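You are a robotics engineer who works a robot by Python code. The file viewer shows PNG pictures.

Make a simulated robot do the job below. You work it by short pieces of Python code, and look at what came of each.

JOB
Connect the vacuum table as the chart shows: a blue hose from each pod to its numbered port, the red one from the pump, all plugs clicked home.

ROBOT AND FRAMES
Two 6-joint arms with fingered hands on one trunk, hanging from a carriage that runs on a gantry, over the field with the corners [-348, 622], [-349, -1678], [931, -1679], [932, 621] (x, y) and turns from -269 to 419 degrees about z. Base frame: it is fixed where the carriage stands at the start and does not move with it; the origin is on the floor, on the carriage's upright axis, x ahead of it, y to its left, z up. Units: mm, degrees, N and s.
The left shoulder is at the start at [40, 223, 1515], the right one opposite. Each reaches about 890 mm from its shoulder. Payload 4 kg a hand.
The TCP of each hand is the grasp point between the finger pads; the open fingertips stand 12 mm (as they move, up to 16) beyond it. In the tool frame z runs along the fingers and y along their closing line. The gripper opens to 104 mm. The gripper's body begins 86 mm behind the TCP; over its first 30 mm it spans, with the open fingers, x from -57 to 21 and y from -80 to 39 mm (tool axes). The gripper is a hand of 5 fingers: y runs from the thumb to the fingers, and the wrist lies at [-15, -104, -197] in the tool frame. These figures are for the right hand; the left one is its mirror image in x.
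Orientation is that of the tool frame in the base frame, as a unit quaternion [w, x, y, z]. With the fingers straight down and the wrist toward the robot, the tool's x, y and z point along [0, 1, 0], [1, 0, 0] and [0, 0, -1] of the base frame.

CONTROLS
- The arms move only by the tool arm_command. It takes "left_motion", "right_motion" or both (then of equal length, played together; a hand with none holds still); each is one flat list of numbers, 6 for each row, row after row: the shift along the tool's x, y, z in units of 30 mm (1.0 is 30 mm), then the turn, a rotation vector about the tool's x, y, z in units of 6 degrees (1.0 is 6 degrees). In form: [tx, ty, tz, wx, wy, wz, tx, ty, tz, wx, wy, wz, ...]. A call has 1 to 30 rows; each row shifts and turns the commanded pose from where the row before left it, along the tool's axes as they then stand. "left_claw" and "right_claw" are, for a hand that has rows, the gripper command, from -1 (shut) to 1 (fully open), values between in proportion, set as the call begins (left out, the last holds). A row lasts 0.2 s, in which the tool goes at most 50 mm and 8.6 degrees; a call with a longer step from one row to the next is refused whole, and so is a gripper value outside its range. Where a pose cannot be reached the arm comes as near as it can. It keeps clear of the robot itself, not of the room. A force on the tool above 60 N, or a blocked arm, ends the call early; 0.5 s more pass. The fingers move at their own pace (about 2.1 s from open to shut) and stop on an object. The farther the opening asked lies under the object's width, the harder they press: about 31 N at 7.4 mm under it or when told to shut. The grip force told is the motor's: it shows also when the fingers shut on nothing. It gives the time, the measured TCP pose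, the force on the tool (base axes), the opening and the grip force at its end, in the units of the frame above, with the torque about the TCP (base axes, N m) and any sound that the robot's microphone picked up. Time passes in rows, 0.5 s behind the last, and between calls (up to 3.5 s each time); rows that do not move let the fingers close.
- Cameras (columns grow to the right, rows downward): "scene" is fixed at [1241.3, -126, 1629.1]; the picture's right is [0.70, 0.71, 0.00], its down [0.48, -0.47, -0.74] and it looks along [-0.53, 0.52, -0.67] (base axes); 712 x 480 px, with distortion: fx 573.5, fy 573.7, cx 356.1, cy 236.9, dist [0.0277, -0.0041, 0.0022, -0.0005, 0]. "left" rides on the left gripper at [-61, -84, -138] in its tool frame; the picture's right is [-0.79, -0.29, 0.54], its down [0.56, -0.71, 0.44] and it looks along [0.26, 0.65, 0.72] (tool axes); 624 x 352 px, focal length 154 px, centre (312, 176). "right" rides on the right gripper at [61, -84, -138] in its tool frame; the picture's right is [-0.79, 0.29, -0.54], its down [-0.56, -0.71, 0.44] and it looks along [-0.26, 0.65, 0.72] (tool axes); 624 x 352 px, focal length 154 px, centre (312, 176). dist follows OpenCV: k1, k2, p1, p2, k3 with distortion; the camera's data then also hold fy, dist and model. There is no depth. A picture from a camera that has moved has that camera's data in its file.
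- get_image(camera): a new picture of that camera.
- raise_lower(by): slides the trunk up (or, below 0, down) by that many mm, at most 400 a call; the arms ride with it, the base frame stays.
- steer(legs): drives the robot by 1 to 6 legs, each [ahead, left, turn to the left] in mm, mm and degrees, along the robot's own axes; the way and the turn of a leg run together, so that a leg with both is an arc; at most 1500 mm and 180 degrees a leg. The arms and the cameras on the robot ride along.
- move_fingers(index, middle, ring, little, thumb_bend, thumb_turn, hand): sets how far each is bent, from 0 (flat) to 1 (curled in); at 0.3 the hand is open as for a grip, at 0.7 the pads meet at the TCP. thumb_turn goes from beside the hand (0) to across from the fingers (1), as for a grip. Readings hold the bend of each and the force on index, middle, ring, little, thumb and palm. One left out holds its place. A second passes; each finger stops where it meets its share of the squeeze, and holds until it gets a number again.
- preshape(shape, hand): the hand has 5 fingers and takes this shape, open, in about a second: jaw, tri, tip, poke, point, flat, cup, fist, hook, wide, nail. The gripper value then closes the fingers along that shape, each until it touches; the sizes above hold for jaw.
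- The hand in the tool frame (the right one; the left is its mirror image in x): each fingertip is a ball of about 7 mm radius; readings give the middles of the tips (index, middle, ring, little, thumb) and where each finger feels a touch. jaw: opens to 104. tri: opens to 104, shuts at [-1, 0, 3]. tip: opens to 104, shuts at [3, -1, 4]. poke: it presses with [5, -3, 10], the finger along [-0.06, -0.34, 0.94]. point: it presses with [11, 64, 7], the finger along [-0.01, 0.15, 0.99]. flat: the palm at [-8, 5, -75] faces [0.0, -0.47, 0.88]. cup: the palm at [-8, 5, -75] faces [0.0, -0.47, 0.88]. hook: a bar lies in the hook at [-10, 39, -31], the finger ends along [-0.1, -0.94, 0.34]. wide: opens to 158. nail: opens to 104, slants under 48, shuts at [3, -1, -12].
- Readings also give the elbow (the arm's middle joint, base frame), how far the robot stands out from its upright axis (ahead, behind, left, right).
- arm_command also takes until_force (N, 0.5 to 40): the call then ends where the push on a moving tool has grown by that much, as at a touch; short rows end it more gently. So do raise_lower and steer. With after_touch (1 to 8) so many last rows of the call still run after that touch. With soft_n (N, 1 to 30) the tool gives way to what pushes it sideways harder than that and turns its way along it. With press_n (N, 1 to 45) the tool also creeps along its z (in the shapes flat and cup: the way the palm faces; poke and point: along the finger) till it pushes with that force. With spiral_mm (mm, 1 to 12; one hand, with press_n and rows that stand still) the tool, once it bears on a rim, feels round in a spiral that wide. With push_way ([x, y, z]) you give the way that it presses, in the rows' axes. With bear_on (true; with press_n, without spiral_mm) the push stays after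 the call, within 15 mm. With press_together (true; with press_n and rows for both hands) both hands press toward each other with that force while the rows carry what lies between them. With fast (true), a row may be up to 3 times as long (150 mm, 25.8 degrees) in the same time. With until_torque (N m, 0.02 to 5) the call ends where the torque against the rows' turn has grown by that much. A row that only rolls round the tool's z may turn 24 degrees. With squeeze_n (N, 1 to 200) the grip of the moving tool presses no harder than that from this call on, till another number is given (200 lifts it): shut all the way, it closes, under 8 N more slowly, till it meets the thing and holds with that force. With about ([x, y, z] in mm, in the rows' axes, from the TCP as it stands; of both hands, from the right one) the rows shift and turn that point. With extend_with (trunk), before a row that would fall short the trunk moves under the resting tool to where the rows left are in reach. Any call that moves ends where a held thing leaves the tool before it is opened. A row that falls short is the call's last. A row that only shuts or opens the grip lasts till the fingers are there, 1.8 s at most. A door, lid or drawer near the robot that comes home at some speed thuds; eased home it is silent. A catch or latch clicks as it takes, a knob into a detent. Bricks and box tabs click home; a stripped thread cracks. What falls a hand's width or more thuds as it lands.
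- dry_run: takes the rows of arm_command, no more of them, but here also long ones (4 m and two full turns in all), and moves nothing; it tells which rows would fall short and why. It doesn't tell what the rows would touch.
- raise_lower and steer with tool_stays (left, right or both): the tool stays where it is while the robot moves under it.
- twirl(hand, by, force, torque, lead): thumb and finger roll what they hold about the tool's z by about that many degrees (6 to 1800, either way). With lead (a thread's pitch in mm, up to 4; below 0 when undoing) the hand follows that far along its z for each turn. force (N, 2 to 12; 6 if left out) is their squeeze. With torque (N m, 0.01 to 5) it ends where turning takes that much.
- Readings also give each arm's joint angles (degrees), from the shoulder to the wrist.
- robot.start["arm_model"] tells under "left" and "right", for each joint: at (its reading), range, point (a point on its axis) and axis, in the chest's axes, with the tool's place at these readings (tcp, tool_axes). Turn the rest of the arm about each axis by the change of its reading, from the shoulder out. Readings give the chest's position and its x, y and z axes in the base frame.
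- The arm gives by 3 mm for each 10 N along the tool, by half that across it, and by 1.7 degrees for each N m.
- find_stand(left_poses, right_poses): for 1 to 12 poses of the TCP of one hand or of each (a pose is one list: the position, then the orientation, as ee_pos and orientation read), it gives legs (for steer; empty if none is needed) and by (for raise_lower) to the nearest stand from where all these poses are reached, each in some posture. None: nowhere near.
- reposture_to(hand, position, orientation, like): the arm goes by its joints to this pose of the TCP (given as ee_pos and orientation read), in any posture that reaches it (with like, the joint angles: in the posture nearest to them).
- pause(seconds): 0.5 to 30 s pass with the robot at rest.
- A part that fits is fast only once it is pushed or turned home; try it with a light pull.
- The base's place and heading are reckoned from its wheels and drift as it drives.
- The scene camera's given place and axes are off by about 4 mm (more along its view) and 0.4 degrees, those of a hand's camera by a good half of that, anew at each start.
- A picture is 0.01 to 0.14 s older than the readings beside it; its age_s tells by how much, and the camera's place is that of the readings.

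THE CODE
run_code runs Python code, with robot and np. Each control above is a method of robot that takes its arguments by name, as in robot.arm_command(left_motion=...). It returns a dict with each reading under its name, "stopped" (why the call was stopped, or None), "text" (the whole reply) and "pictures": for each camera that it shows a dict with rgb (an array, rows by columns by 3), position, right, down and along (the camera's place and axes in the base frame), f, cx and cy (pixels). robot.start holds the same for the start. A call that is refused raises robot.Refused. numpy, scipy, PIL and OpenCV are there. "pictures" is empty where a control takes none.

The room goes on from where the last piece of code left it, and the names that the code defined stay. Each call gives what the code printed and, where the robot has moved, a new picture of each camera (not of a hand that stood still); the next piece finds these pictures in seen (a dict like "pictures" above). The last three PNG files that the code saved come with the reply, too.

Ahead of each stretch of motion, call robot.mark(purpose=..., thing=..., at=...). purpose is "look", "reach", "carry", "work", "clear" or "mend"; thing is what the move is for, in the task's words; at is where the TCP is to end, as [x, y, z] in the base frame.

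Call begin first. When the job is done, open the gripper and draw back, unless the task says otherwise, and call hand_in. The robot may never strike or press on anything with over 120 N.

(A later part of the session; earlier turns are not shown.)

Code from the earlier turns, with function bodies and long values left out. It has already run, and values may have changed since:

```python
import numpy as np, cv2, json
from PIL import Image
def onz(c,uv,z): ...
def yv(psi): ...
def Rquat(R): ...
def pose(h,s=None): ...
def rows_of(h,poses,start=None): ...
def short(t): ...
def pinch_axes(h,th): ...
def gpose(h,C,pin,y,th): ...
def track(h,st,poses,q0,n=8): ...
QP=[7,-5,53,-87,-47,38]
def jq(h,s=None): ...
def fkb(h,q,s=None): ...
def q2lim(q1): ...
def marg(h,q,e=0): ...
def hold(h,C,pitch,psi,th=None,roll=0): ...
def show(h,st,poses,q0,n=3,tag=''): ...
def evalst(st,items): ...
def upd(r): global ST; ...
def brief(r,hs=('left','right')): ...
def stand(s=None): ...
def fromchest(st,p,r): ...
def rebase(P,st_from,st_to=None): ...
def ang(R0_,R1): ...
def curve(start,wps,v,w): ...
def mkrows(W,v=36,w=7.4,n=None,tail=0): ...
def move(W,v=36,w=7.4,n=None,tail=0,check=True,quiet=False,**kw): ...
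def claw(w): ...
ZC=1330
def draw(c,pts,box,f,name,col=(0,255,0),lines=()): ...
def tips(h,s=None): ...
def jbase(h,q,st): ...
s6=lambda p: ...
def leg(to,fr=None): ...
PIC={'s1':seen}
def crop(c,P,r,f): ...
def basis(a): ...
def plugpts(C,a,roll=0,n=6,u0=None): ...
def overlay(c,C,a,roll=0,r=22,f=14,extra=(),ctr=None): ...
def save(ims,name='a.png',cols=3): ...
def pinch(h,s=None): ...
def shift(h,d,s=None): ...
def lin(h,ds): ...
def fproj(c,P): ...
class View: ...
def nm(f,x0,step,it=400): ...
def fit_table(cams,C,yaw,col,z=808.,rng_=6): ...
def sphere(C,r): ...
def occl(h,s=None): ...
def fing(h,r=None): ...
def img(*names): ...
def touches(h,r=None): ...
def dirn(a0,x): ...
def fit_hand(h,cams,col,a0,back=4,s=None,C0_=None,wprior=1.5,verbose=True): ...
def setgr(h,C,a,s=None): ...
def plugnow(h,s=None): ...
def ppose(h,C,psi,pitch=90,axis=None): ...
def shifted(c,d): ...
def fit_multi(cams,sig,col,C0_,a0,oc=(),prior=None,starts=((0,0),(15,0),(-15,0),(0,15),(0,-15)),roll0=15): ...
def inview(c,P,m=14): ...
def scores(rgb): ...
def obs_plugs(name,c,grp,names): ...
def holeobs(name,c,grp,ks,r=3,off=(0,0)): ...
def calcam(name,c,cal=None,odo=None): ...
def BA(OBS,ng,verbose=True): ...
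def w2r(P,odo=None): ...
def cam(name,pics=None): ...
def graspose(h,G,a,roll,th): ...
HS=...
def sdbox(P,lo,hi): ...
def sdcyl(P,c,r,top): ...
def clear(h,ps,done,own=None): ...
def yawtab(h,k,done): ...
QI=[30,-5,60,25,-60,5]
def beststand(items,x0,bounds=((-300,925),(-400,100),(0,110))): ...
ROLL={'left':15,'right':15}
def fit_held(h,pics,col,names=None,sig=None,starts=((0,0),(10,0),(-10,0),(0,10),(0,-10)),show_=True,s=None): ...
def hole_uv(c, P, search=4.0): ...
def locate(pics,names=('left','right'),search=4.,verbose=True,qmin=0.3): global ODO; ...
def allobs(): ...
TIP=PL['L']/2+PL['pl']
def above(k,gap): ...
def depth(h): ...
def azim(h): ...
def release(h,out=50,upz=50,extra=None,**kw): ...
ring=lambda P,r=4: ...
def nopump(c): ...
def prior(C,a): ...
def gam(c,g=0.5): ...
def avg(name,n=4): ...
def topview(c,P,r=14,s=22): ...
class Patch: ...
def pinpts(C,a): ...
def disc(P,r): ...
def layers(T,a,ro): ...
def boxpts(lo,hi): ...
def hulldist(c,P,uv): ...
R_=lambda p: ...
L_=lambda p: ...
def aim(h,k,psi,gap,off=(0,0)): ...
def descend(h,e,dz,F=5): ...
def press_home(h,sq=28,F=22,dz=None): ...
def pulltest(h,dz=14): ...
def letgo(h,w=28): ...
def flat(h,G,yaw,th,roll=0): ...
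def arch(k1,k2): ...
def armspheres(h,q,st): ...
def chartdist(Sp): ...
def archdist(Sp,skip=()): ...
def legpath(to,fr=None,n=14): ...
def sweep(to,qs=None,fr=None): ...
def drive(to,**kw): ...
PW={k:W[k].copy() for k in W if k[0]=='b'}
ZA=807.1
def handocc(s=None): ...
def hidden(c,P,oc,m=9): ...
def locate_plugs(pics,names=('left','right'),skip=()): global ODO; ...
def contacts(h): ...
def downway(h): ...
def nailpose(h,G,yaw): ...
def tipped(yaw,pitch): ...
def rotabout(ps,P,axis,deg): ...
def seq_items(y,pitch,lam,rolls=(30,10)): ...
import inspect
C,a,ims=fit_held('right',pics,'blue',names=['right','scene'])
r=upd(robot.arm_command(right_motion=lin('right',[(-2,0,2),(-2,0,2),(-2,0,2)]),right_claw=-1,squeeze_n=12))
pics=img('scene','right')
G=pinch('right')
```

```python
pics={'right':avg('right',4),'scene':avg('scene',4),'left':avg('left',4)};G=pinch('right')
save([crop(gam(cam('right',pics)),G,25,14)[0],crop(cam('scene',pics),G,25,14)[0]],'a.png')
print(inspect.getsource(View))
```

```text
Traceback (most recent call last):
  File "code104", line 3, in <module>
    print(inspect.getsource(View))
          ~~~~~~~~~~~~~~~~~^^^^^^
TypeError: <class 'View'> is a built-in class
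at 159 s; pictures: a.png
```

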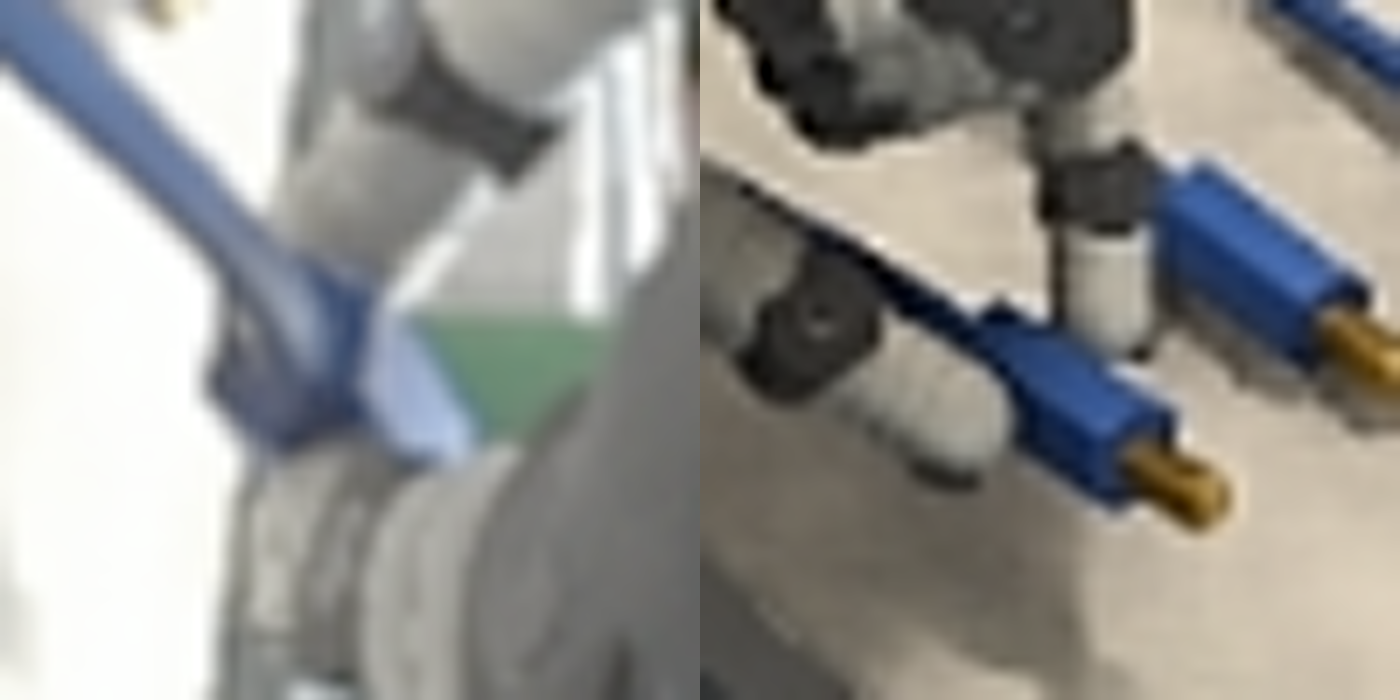

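```python
r=robot.get_image(camera='right');print([k for k in r.keys()][:40]);print(r['text'][:600])
# plan
Cr=np.array([648,280,882.])
for psi in (90,80,70,100):
    ps=[pose('right'),ppose('right',(668,281,852),90,30),ppose('right',(655,281,872),psi,60),ppose('right',Cr,psi,90)]
    q=show('right',stand(),ps,jq('right'),tag='psi %d'%psi)
    for st in [(577,-350,86,ZC),(560,-350,86,ZC),(540,-350,84,ZC),(540,-325,80,ZC)]:
        m1,_=evalst(st,[('right',[ps[-1]],q)])
        a=tipped(180,22);m2,qq=evalst(st,[('left',[graspose('left',(308,275,817),a,rl,40) for rl in (0,20)],QP)])
        print('   ',st,round(m1,1),round(m2,1))
```

```text
['stopped', 'text', 'taken', 'pictures']
taken
psi 90 right (387.3, -325.4, 89.41554487382234, 1330.3) min margin 2.2 first [ 23.  -11.2  46.3 -86.6 -52.6  44.5] last [ 28.6  15.6  71.1  50.7 -72.6   9.5]
    (577, -350, 86, 1330) 6.2 7.2
    (560, -350, 86, 1330) 8.1 5.6
    (540, -350, 84, 1330) 9.3 5.0
    (540, -325, 80, 1330) 3.9 6.5
psi 80 right (387.3, -325.4, 89.41554487382234, 1330.3) min margin 2.2 first [ 23.  -11.2  46.3 -86.6 -52.6  44.5] last [ 23.2  14.5  78.9  43.9 -67.8  21.5]
    (577, -350, 86, 1330) 1.7 7.2
    (560, -350, 86, 1330) 3.8 5.6
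    (540, -350, 84, 1330) 4.6 5.0
    (540, -325, 80, 1330) -0.5 6.5
psi 70 right (387.3, -325.4, 89.41554487382234, 1330.3) min margin 2.2 first [ 23.  -11.2  46.3 -86.6 -52.6  44.5] last [ 19.   12.3  84.7  34.8 -63.8  33.2]
    (577, -350, 86, 1330) -2.7 7.2
    (560, -350, 86, 1330) -0.6 5.6
    (540, -350, 84, 1330) 0.4 5.0
    (540, -325, 80, 1330) -4.9 6.5
psi 100 right (387.3, -325.4, 89.41554487382234, 1330.3) min margin 2.2 first [ 23.  -11.2  46.3 -86.6 -52.6  44.5] last [ 35.3  15.7  60.6  54.7 -77.9  -2.7]
    (577, -350, 86, 1330) 11.3 7.2
    (560, -350, 86, 1330) 13.2 5.6
    (540, -350, 84, 1330) 14.3 5.0
    (540, -325, 80, 1330) 9.0 6.5
at 159 s; pictures: none, as the robot has not moved
```

```python
robot.mark(purpose='carry',thing='blue hose for pod G, right plug',at=[648,280,888])
ps=[ppose('right',(670,281,852),90,30),ppose('right',(657,281,872),92,60),ppose('right',(648,280,882),94,90)]
r=move({'right':ps});fing('right');contacts('right')
pics={'right':avg('right',3),'scene':avg('scene',3),'left':avg('left',3)}
C,a,ims=fit_held('right',pics,'blue',names=['right','scene','left'])
save(ims+[crop(cam('scene',pics),(304,275,815),40,5)[0],crop(cam('left',pics),(304,275,815),40,5)[0]],'a.png')
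```

```text
t 160.4 stopped: stopped in row 7 (right hand): the held thing left the tool; the commanded pose is now the measured one | base [389.9, -322.3, 89.4] chest [387.2, -325.5, 1330.3]
  right pos [667.6, 284.8, 856.0] F [-0.7, -0.4, -0.4] M [-0.02, 0.06, -0.02] w 0.0 grip 1.9 ff [0.0, 0.1, 0.0, 0.0, 0.1, 0.1] q [ 26.4  -9.   65.4 -35.8 -63.2  10.6]
   > right joints allow a turn about the tool's z of: [70.0, -90.0]
   > stopped in row 7 (right hand): the held thing left the tool; the commanded pose is now the measured one
right tips [6.1 6.9 4.2] [ 0.7 -6.8  2.5] bend [0.7, 0.93, 0.95, 0.96, 0.7, 1.0] ff [0.0, 0.1, 0.0, 0.0, 0.1, 0.1] w 0.0 grip 1.9 []
no two touches
C [652.9 268.8 888. ] axis [ 31.  38. -87.] roll 35 offs [-0.  0. -0.  0. -0.  0.] score -0
  tool C [ -0.5 -19.9 -33.2] axis [ 9. 48. 87.] back -41.8 off [ 0. -0. -0.] tilt 29.4
at 160 s; pictures: scene, right, a.png
```

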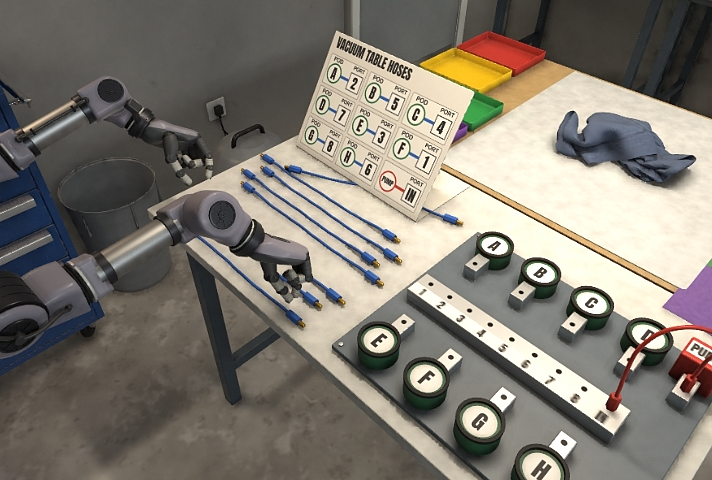

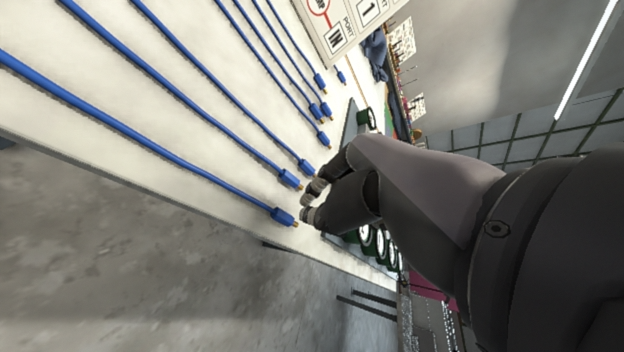

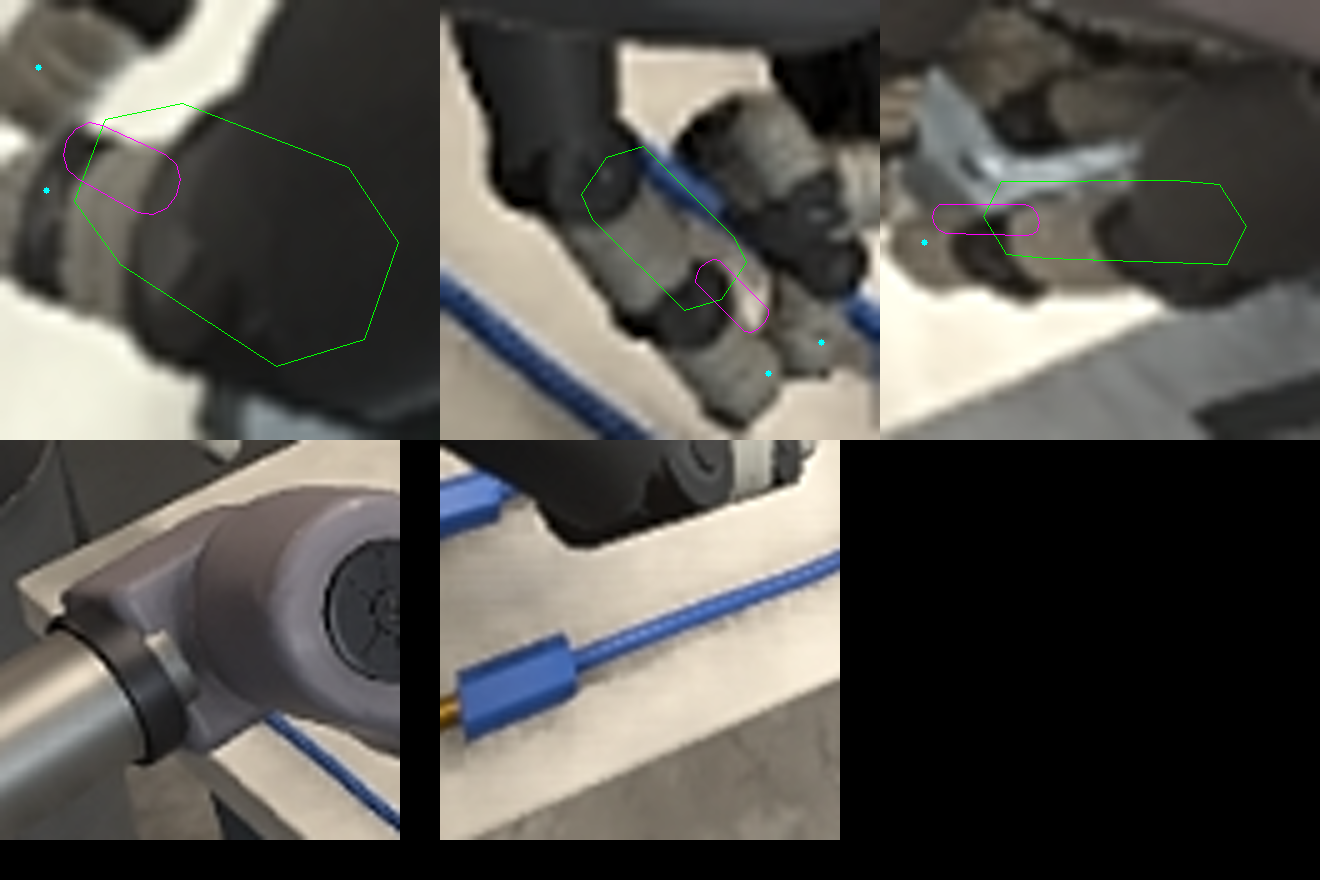

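```python
import linecache
print(PIC.keys())
p=PIC['nail'];G=np.array([681,287,846.])
save([crop(gam(cam('right',p)),G,45,8)[0],crop(gam(cam('scene',p),0.8),G,45,8)[0]],'a.png')
print(HS.shape);print(HS)
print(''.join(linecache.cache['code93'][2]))
```

```text
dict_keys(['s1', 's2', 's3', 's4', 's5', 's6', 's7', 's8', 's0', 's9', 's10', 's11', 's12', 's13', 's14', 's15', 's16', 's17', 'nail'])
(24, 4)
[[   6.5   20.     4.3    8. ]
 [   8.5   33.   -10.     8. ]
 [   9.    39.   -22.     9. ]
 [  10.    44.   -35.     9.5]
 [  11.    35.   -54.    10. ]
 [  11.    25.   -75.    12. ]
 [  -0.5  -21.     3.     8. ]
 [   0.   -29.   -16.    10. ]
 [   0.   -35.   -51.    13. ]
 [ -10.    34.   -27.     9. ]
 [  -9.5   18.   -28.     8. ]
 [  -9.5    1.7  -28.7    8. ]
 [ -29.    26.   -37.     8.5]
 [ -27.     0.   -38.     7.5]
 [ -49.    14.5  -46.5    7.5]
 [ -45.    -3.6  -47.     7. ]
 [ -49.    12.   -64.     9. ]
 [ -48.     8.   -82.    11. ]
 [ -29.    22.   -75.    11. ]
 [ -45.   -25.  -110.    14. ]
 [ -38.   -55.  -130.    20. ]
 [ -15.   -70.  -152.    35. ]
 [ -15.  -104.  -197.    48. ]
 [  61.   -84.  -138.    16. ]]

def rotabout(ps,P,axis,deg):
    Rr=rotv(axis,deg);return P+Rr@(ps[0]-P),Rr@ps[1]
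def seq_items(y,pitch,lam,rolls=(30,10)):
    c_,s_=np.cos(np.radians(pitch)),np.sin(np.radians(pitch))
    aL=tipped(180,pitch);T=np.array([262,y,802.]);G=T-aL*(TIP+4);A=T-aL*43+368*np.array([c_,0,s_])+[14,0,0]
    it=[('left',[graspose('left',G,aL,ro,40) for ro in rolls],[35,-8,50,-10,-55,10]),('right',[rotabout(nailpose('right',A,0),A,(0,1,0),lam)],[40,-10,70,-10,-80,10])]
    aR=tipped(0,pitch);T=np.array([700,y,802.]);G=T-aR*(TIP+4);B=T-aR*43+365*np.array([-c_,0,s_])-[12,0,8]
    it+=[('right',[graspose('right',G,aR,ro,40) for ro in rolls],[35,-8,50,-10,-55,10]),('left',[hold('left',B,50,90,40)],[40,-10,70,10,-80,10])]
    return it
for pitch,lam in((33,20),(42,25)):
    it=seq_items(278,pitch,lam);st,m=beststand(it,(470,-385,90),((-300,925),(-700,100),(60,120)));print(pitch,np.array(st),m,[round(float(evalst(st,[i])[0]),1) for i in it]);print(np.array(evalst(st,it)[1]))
at 160 s; pictures: a.png
```

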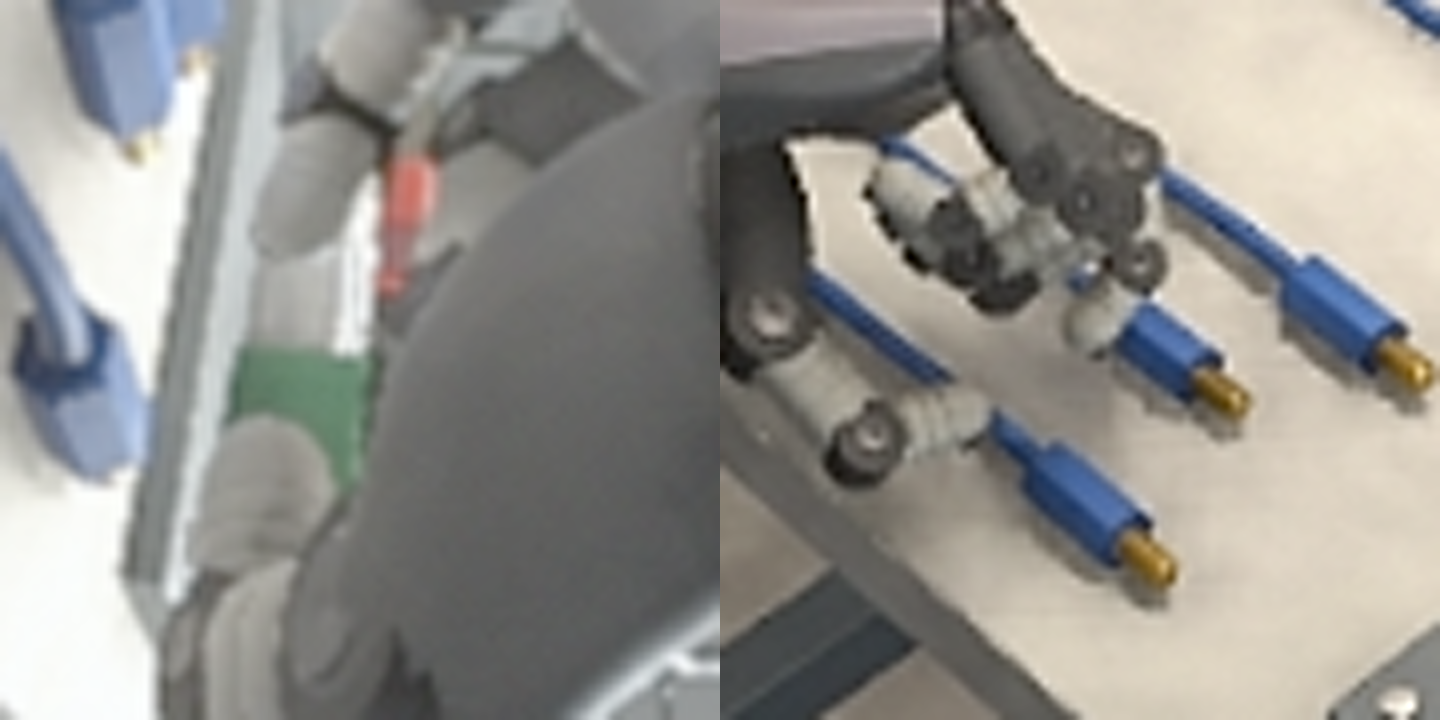

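```python
pics={'right':avg('right',3),'scene':avg('scene',3),'left':avg('left',3)}
cR=cam('right',pics);cS=cam('scene',pics);cL=cam('left',pics)
uv=np.array([296,319.]);print(onz(cS,uv,ZA))
g=onz(cS,uv,ZA)
print(fit_table([cS],g,0,'blue',ZA,5),fit_table([cR],g,0,'blue',ZA,5))
CR,yR,_=fit_table([cS,cR],g,0,'blue',ZA,5);print(CR,yR)
CL,yL,_=fit_table([cL],(279,275),180,'blue',ZA,5);print(CL,yL)
save([overlay(cS,CR,yv(yR),r=30,f=7),overlay(cR,CR,yv(yR),r=30,f=7),overlay(cL,CL,yv(yL),r=30,f=7)])
def nailat(h,C,yaw,pitch):
    return rotabout(nailpose(h,C,yaw),np.array(C,float),np.cross([0,0,1.],yv(yaw)),pitch)
def seq2(y,pitch,dyaw,lam=35,xl=279,xr=686,rolls=(-20,0,25)):
    aL=tipped(180-dyaw,pitch);T=np.array([xl-15,y,802.]);G=T-aL*(TIP+4)
    A=np.r_[(T-yv(180-dyaw)*365)[:2],950]
    it=[('right',[nailpose('right',(xr,y,ZA),0)],[30,-8,60,-30,-65,10]),('right',[nailat('right',A,-dyaw,lam)],[40,-10,70,-10,-80,10]),
        ('left',[graspose('left',G,aL,ro,40) for ro in rolls],[35,-8,50,-10,-55,10])]
    aR=tipped(dyaw,pitch);T=np.array([xr+25,y,802.]);G=T-aR*(TIP+4);B=np.r_[(T-yv(dyaw)*345)[:2],930]
    it+=[('left',[hold('left',B,80,90+dyaw,40)],[40,-10,70,10,-80,10]),('right',[nailat('right',T-aR*TIP,dyaw,pitch)],[40,-10,70,-10,-80,10]),('right',[graspose('right',G,aR,ro,40) for ro in rolls],[35,-8,50,-10,-55,10])]
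    return it
for pitch,dy in((25,0),(25,15),(35,0),(35,15),(35,25)):
    it=seq2(275,pitch,dy);st,m=beststand(it,(500,-370,90),((-300,925),(-700,100),(60,120)));print(pitch,dy,np.array(st),m,[round(float(evalst(st,[i])[0]),1) for i in it])
```

```text
[680.2 273.5 807.1]
(array([672.8, 273.2, 807.1]), np.float64(0.8645340803759665), np.float64(117.84235695509253)) (array([677.6, 275.7, 807.1]), np.float64(0.7470064185559356), np.float64(249.60937720486092))
[676.5 275.1 807.1] 0.3413985328741369
[268.8 276.4 807.1] 180.24050122701
25 0 [ 508. -371.   93. 1330.] -0.1 [6.0, 9.7, 0.0, 6.9, 13.5, -0.2]
25 15 [ 505. -428.   92. 1330.] -2.8 [8.3, -2.5, -2.9, -3.0, 7.3, -3.3]
35 0 [ 488. -393.   90. 1330.] 2.1 [8.4, 11.0, 2.1, 9.0, 12.6, 2.0]
35 15 [ 519. -423.   94. 1330.] -3.0 [9.9, -2.7, -3.1, -3.2, 6.2, 1.2]
35 25 [ 535. -469.   97. 1330.] -12.5 [-3.5, -10.5, -12.6, -12.3, -6.2, -3.1]
at 160 s; pictures: a.png
```

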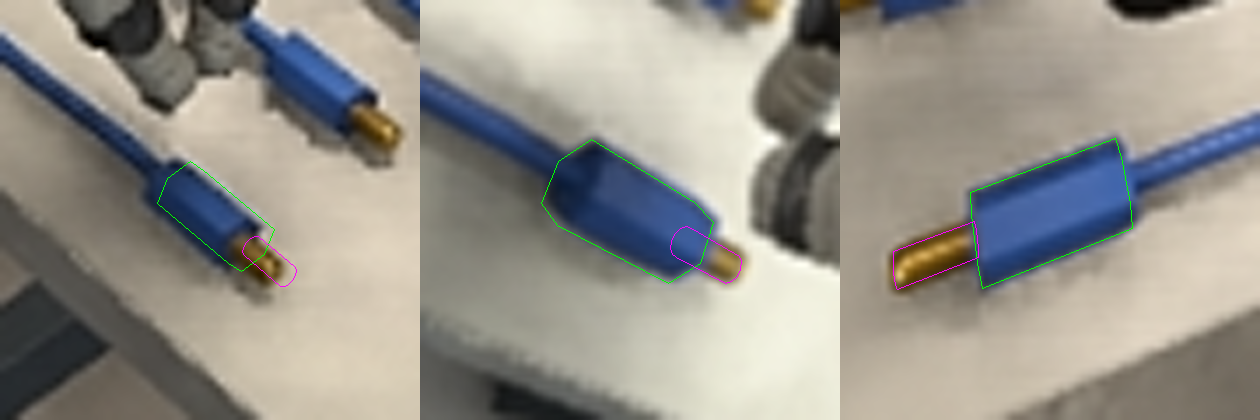

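```python
def mL(st,y,pitch,dyaw,ro,xl=269,th=40):
    aL=tipped(180-dyaw,pitch);T=np.array([xl-15,y,802.]);G=T-aL*(TIP+4)
    m,q=evalst(st,[('left',[graspose('left',G,aL,ro,th)],[35,-8,50,-10,-55,10])]);return round(float(m),1),q[0]
for st in [(490,-385,90,1330),(490,-340,90,1330),(490,-385,90,1280),(490,-340,90,1400)]:
    print(st)
    for pitch in (25,35,45):
        print('  pitch',pitch,[[mL(st,275,pitch,dy,ro)[0] for ro in(-20,0,25)] for dy in(-15,0,15)],mL(st,275,pitch,0,0)[1])
```

```text
(490, -385, 90, 1330)
  pitch 25 [[-5.5, 0.8, -5.5], [2.3, 4.0, -1.4], [2.0, 2.2, 9.0]] [ 34.3 -13.7  37.3 -60.4 -48.5  40.9]
  pitch 35 [[4.6, 7.8, -7.6], [2.1, 4.6, 7.4], [2.2, 4.7, 12.0]] [ 32.5 -12.1  46.9 -43.5 -49.3  30.9]
  pitch 45 [[3.3, 7.4, 7.6], [3.0, 6.9, 10.4], [4.3, 8.6, 12.0]] [ 31.6  -9.5  53.9 -27.1 -51.7  23.7]
(490, -340, 90, 1330)
  pitch 25 [[-0.6, 0.9, 7.0], [-2.5, -1.6, 4.9], [-0.5, -2.3, 1.9]] [ 23.9 -15.7  54.3 -58.6 -51.6  33. ]
  pitch 35 [[-1.5, 0.9, 9.4], [-2.1, -0.0, 7.0], [-0.3, 0.7, 5.7]] [ 23.  -13.9  62.2 -42.5 -53.3  25. ]
  pitch 45 [[-1.4, 2.2, 10.6], [-0.8, 2.9, 10.4], [1.8, 5.1, 10.9]] [ 22.6 -10.9  68.4 -26.8 -56.4  19.8]
(490, -385, 90, 1280)
  pitch 25 [[3.0, 6.0, -56.5], [-0.8, 1.3, 9.1], [-1.2, 0.3, 7.1]] [ 32.6 -15.5  50.1 -55.  -55.3  29.7]
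  pitch 35 [[1.2, 5.3, 8.3], [-0.4, 2.9, 11.8], [0.0, 3.6, 11.1]] [ 31.8 -13.5  57.8 -40.  -57.5  23.1]
  pitch 45 [[1.2, 5.9, 13.0], [1.1, 5.9, 14.5], [3.0, 8.0, 13.9]] [ 31.5 -10.5  63.7 -25.4 -60.6  19.1]
(490, -340, 90, 1400)
  pitch 25 [[-2.8, -2.1, -4.8], [3.0, 2.9, -4.7], [4.3, 1.6, 5.7]] [ 28.2 -12.5  33.2 -69.2 -42.6  52.8]
  pitch 35 [[3.7, 4.9, -45.1], [2.3, 3.2, 8.4], [3.8, 3.2, 8.6]] [ 25.5 -11.4  44.  -49.9 -41.6  39.3]
  pitch 45 [[2.7, 4.9, 9.1], [2.6, 5.1, 11.4], [4.2, 6.6, 12.9]] [ 24.2  -9.2  52.  -30.8 -43.1  28.4]
at 160 s; pictures: none, as the robot has not moved
```

```python
robot.mark(purpose='mend',thing='blue hose for pod G, right plug',at=[675,276,796])
drive((480,-386,90),tool_stays='both')
r=upd(robot.preshape(shape='nail',hand='right'));brief(r);fing('right')
pics={'right':avg('right',3),'scene':avg('scene',3),'left':avg('left',3)}
ob=locate_plugs(pics,skip=('b1L','b1R'));print(list(PW))
cR=cam('right',pics);cS=cam('scene',pics);cL=cam('left',pics)
print(fit_table([cS],CR,0,'blue',ZA,5),fit_table([cR],CR,0,'blue',ZA,5),fit_table([cL],CL,180,'blue',ZA,5))
```

```text
t 163.4 stopped: None | base [479.8, -384.7, 90.2] chest [480.2, -386.8, 1331.8]
[ 480.2 -386.8   90.1 1331.8]
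t 164.3 stopped: None | base [479.9, -384.8, 90.2] chest [480.4, -387.0, 1331.8]
  left pos [323.3, 320.5, 919.2] F [0.3, 0.2, -0.3] M [0.0, 0.01, -0.01] w 29.8 grip 0.1 ff [0.0, 0.0, 0.0, 0.0, 0.0, 0.0] q [ 52.2   3.9  36.5  46.1 -63.2   0.8]
  right pos [666.3, 284.7, 856.0] F [-1.2, 0.1, 0.6] M [-0.03, -0.03, 0.0] w 94.3 grip 0.0 ff [0.0, 0.0, 0.0, 0.0, 0.0, 0.0] q [ 40.9 -15.2  37.6 -46.9 -57.2  26.9]
right tips [10.7 56.2  3.8] [ -0.4 -55.2   3.5] bend [0.32, 0.94, 0.96, 0.97, 0.36, 0.98] ff [0.0, 0.0, 0.0, 0.0, 0.0, 0.0] w 94.3 grip 0.0 []
ODO [-0.29, 0.56, 0.37] lb2L(2.4,-0.6) rb2R(-0.3,0.2) rb6R(-0.2,-0.3) rb7R(-2.7,-4.4)
['b1L', 'b1R', 'b2L', 'b2R', 'b3L', 'b3R', 'b5L', 'b5R', 'b6L', 'b6R', 'b7L', 'b7R', 'b8L', 'b8R']
(array([672.7, 274.7, 807.1]), np.float64(0.34188737858418317), np.float64(118.10290394025157)) (array([673.8, 273.8, 807.1]), np.float64(0.5321433462988006), np.float64(233.75268556442785)) (array([267.2, 276.7, 807.1]), np.float64(180.36828204493355), np.float64(342.41987398477744))
at 164 s; pictures: scene, right
```

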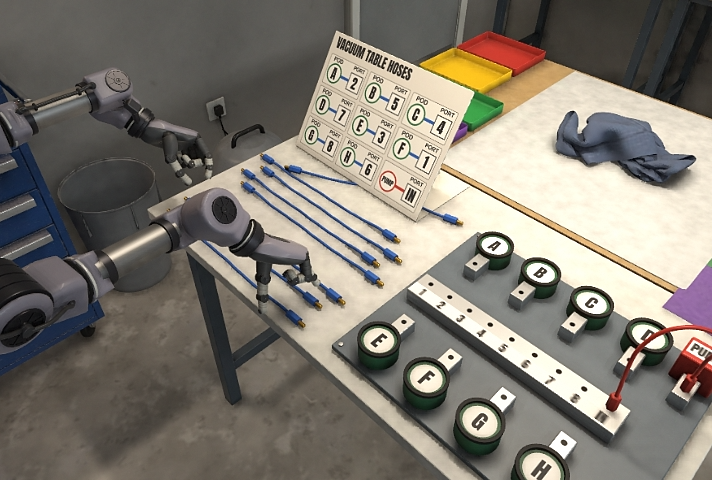

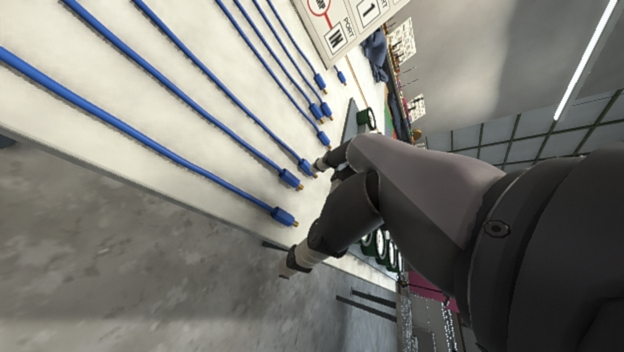

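```python
CR=np.array([673.3,274.2,ZA]);yR=0.4
gp=nailpose('right',CR+[0,0,6],yR)
robot.mark(purpose='reach',thing='blue hose for pod G, right plug',at=np.round(gp[0]-[0,0,6]).tolist())
way=[(gp[0]+[0,0,24],gp[1]),gp]
move({'right':way},n=10,right_claw=claw(24));fing('right');print(tips('right')[[0,4]],pose('right')[0]-gp[0])
pics=img('right','scene')
print(fit_table([cam('right',pics)],CR,0,'blue',ZA,3))
save([overlay(cam(n,pics),CR,yv(yR),r=30,f=10,extra=tips('right')[[0,4]]) for n in('right','scene')])
```

```text
t 167.1 stopped: None | base [479.9, -384.8, 90.2] chest [480.4, -387.0, 1331.8]
  right pos [675.8, 273.5, 801.1] F [0.4, -0.3, 0.1] M [0.01, 0.03, -0.02] w 23.5 grip 0.0 ff [0.1, 0.0, 0.0, 0.1, 0.0, 0.0] q [ 31.3  -9.5  48.8 -25.6 -44.8  29. ]
   > right joints allow a turn about the tool's z of: [50.0, -70.0]
right tips [  7.9  18.  -12.1] [  1.1 -19.9 -11.6] bend [0.71, 0.93, 0.95, 0.96, 0.5, 1.0] ff [0.1, 0.0, 0.0, 0.1, 0.0, 0.0] w 23.5 grip 0.0 []
[[672.5 292.5 813.8]
 [670.  254.1 812.1]] [-1.6 -1.1  0.3]
(array([674.7, 274.9, 807.1]), np.float64(-1.0690287242358907), np.float64(285.05224941953253))
at 167 s; pictures: scene, right, a.png
```

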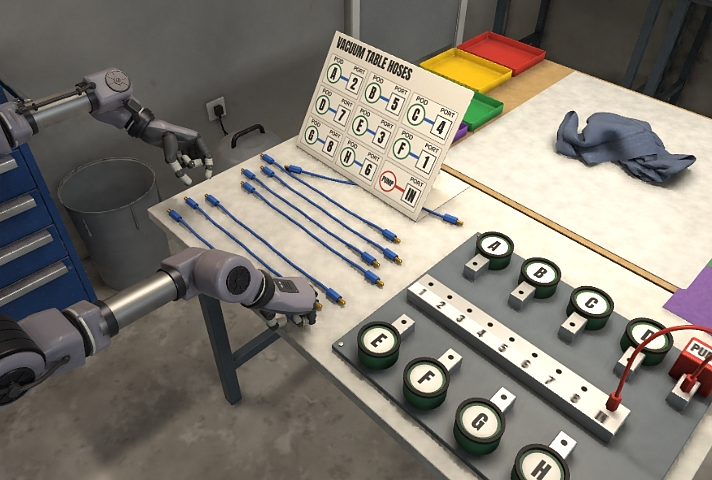

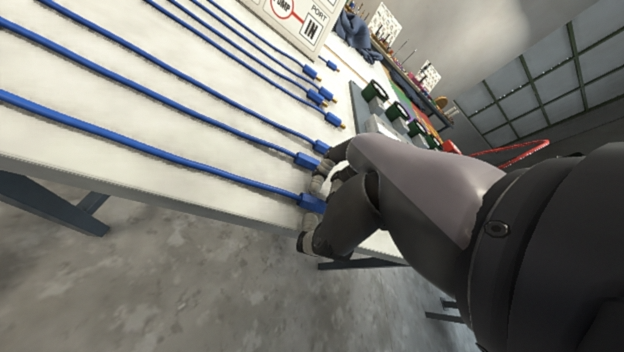

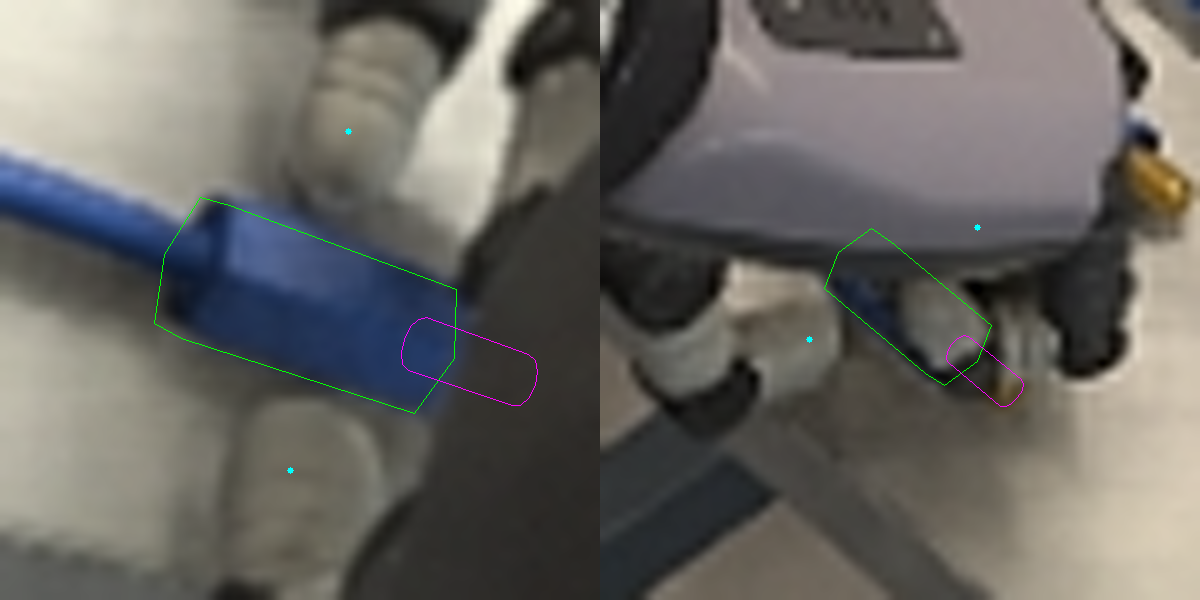

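```python
def nailclose(h,d):
    r=upd(robot.arm_command(**{h+'_motion':lin(h,[(d[0],d[1],-2.0),(0,0,-2.0)]+[(0,0,0)]*3)},press_n=3,push_way=downway(h)))
    for k in range(2):
        if r[h+'_contact_force'][2]>1.5: break
        r=upd(robot.arm_command(**{h+'_motion':[0.]*6*3},press_n=3,push_way=downway(h)))
    print('F',r[h+'_contact_force'],tips(h)[[0,4]].tolist(),r['time_s'])
    r=upd(robot.arm_command(**{h+'_motion':[0.]*6*7,h+'_claw':-1},squeeze_n=5,press_n=3,push_way=downway(h)));brief(r,[h]);fing(h);contacts(h);print(tips(h)[[0,4]])
nailclose('right',(2.5,1.3))
pics=img('right','scene')
save([overlay(cam(n,pics),CR+[1.4,0.7,0],yv(yR),r=30,f=10,extra=tips('right')[[0,4]]) for n in('right','scene')])
```

```text
F [0.3, -1.3, 5.5] [[674.9795731076821, 295.6671691534584, 807.1295427866387], [672.8732423535523, 255.86945207327003, 807.7419854039392]] 168.2
t 170.4 stopped: None | base [479.9, -384.8, 90.2] chest [480.5, -387.0, 1331.8]
  right pos [678.3, 276.4, 794.4] F [0.3, -1.9, 4.5] M [-0.04, 0.03, 0.0] w 12.8 grip 4.8 ff [3.8, 0.0, 0.0, 0.0, 7.4, 0.0] q [ 32.   -9.1  46.4 -25.7 -43.2  29.7]
   > right_touch: [[5.9, 6.3, -12.8], -, -, -, [3.0, -12.3, -9.8]]
   > right joints allow a turn about the tool's z of: [40.0, -60.0]
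right tips [  7.1  11.  -12.2] [  0.4 -16.2 -13.9] bend [0.74, 1.0, 1.0, 1.0, 0.5, 1.0] ff [3.8, 0.0, 0.0, 0.0, 7.4, 0.0] w 12.8 grip 4.8 ['right_touch: [[5.9, 6.3, -12.8], -, -, -, [3.0, -12.3, -9.8]]']
span 19.1 idx n [ 0.  -4.9  0.5] thumb n [-1.6  4.5 -4. ] pts [674.1 283.5 807.4] [672.5 264.9 803.9]
[[674.1 288.4 807. ]
 [674.1 260.4 807.8]]
at 170 s; pictures: scene, right, a.png
```

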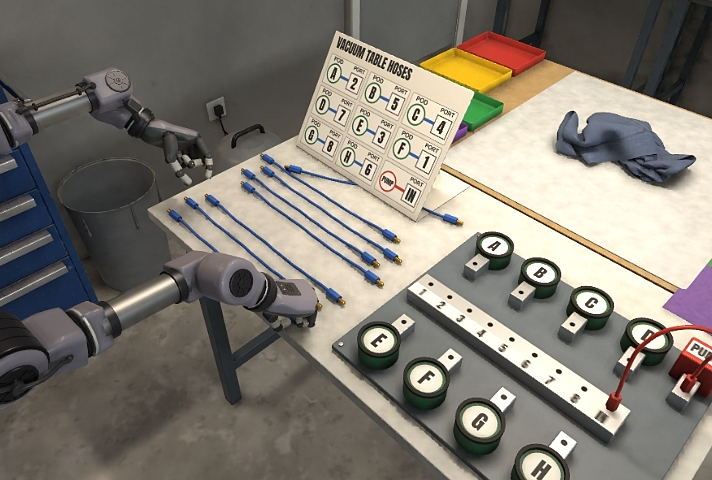

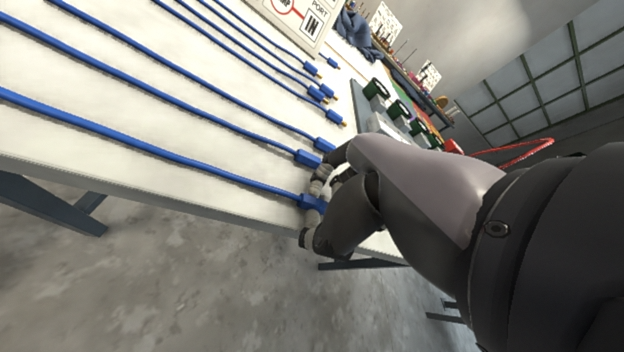

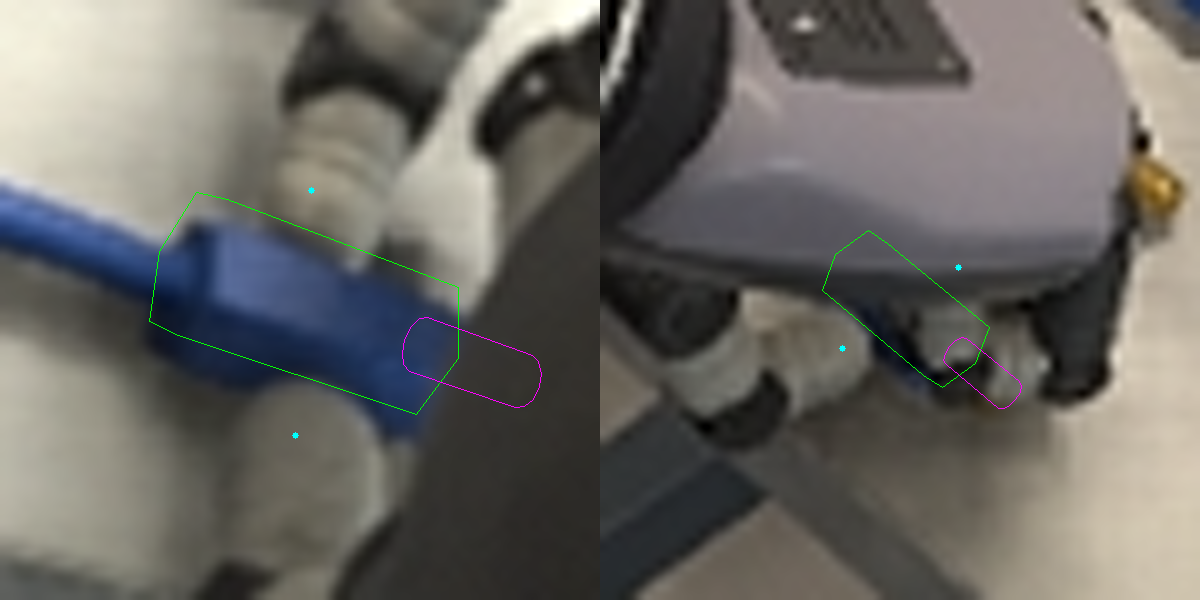

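```python
CR=np.array([674.5,274.3,ZA])
setgr('right',CR,yv(0))
A=CR+[-14,0,100]
robot.mark(purpose='carry',thing='blue hose for pod G, right plug',at=np.round(nailat('right',A,0,8)[0]).tolist())
way=[shift('right',(0,0,14)),nailat('right',CR+[-3,0,45],0,2),nailat('right',A,0,8)]
move({'right':way},v=16);fing('right');contacts('right')
pics={'right':avg('right',2),'scene':avg('scene',2),'left':avg('left',2)}
Image.fromarray(np.vstack([pics['left']['rgb'],pics['right']['rgb']])).resize((1248,1408)).save('c.png')
```

```text
t 172.4 stopped: None | base [479.9, -384.8, 90.2] chest [480.4, -387.0, 1331.7]
  right pos [663.7, 274.3, 893.7] F [0.2, -0.9, -0.8] M [-0.03, -0.02, 0.07] w 11.8 grip 5.3 ff [3.6, 0.1, 0.1, 0.1, 3.4, 0.0] q [ 30.4 -10.3  70.1 -14.1 -63.3  21.5]
   > right_touch: [[5.3, 6.4, -12.9], -, -, -, [2.1, -10.0, -11.3]]
   > right joints allow a turn about the tool's z of: [70.0, -90.0]
right tips [  7.1  11.  -12.2] [  0.3 -16.9 -13.6] bend [0.74, 1.0, 1.0, 1.0, 0.5, 1.0] ff [3.6, 0.1, 0.1, 0.1, 3.4, 0.0] w 11.8 grip 5.3 ['right_touch: [[5.3, 6.4, -12.9], -, -, -, [2.1, -10.0, -11.3]]']
span 16.8 idx n [ 0.7 -4.9  0.4] thumb n [-0.3  7.2 -2. ] pts [662.  281.3 907.2] [660.7 264.7 905.2]
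at 173 s; pictures: scene, right, c.png
```

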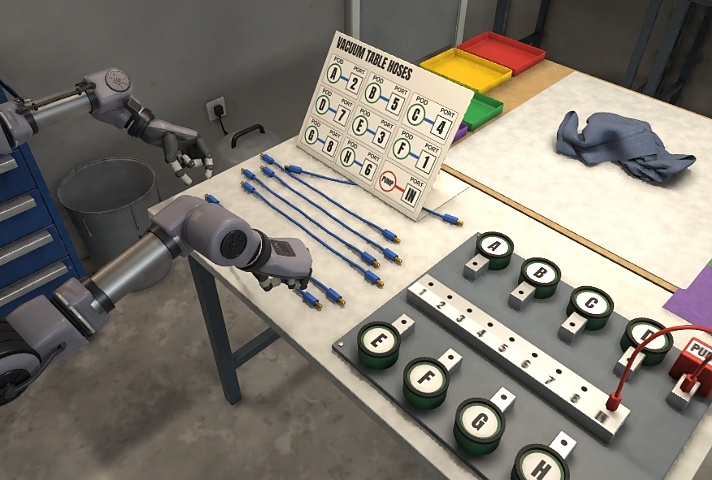

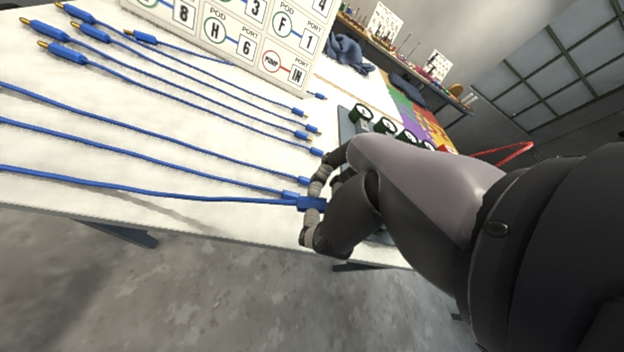

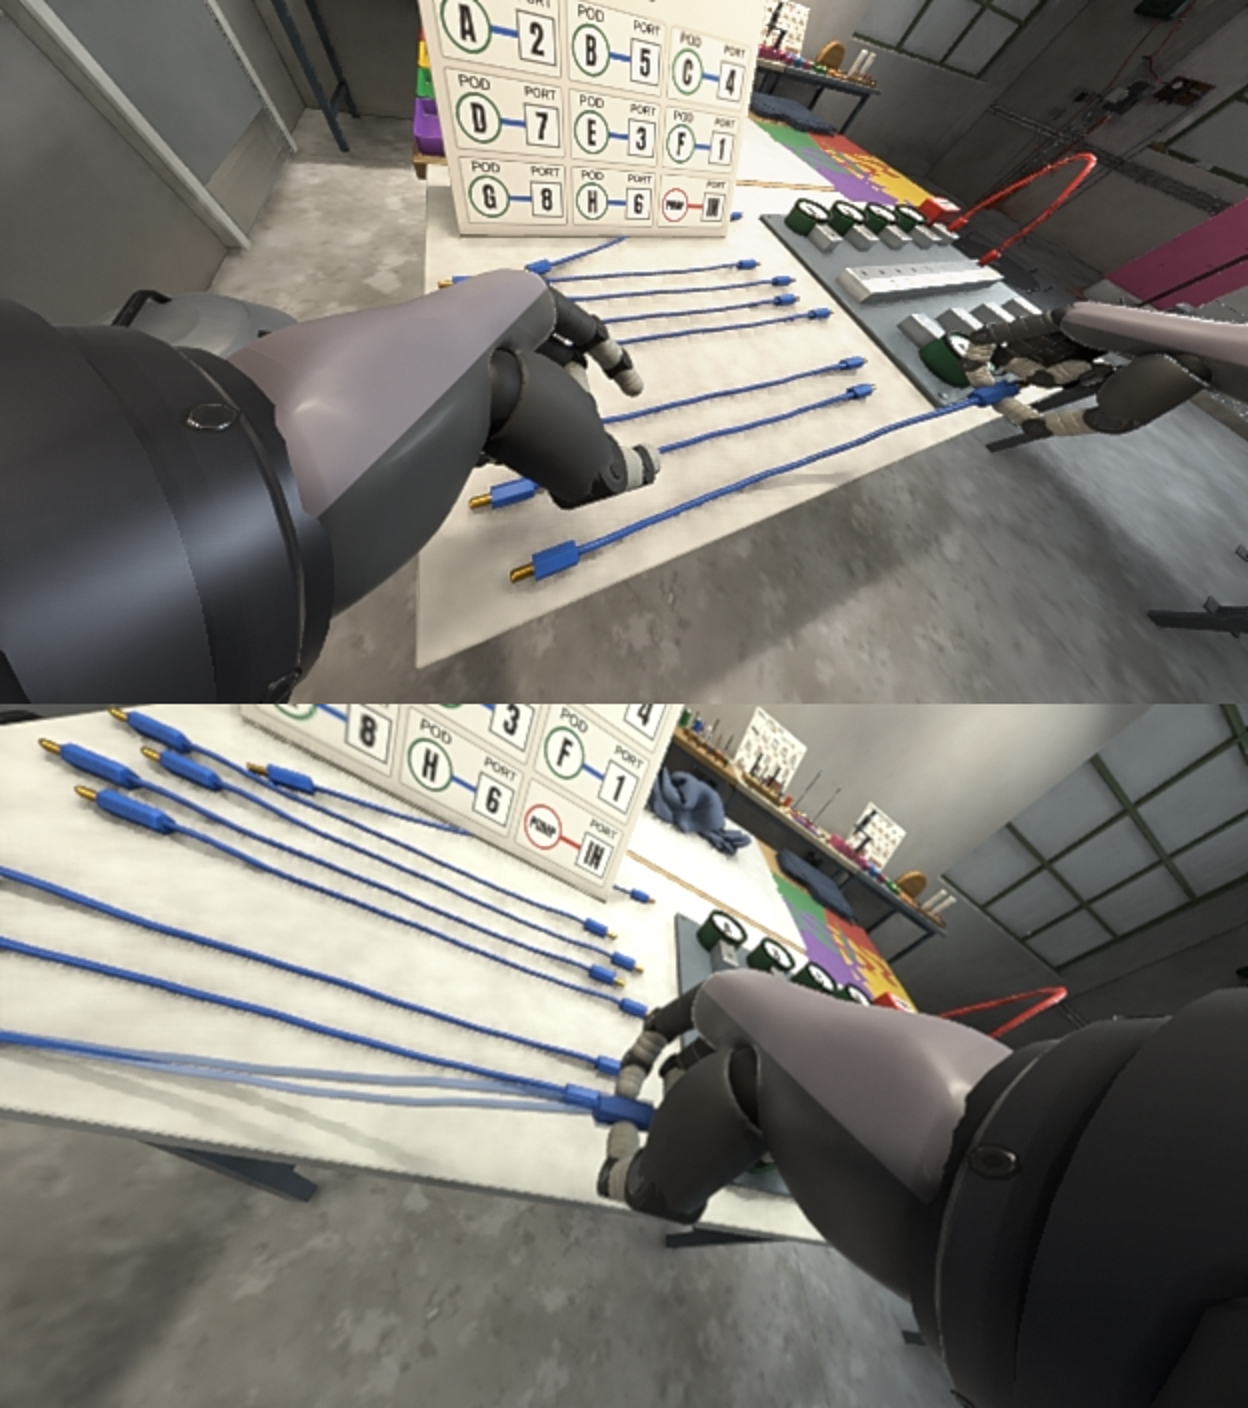

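```python
pics={'right':avg('right',2),'scene':avg('scene',2),'left':avg('left',2)}
def sideview(c,y,x0=220,x1=740,z0=780,z1=1060,s=2.5):
    X,Z=np.meshgrid(np.arange(x0,x1,1/s),np.arange(z1,z0,-1/s));P=np.c_[X.ravel(),np.full(X.size,y),Z.ravel()]
    uv=fproj(c,P).astype('float32');im=cv2.remap(c['rgb'],uv[:,0].reshape(X.shape),uv[:,1].reshape(X.shape),cv2.INTER_CUBIC)
    for x in range(250,x1,50): cv2.line(im,(int((x-x0)*s),0),(int((x-x0)*s),im.shape[0]),(0,255,0),1);cv2.putText(im,str(x),(int((x-x0)*s)+2,12),0,0.45,(255,0,0),1)
    for z in range(800,z1,50): cv2.line(im,(0,int((z1-z)*s)),(im.shape[1],int((z1-z)*s)),(0,255,0),1);cv2.putText(im,str(z),(2,int((z1-z)*s)-2),0,0.45,(255,0,0),1)
    return im
save([sideview(cam('left',pics),275,z1=960),sideview(cam('right',pics),275,z1=960)],'a.png',cols=1)
```

```text
at 173 s; pictures: a.png
```

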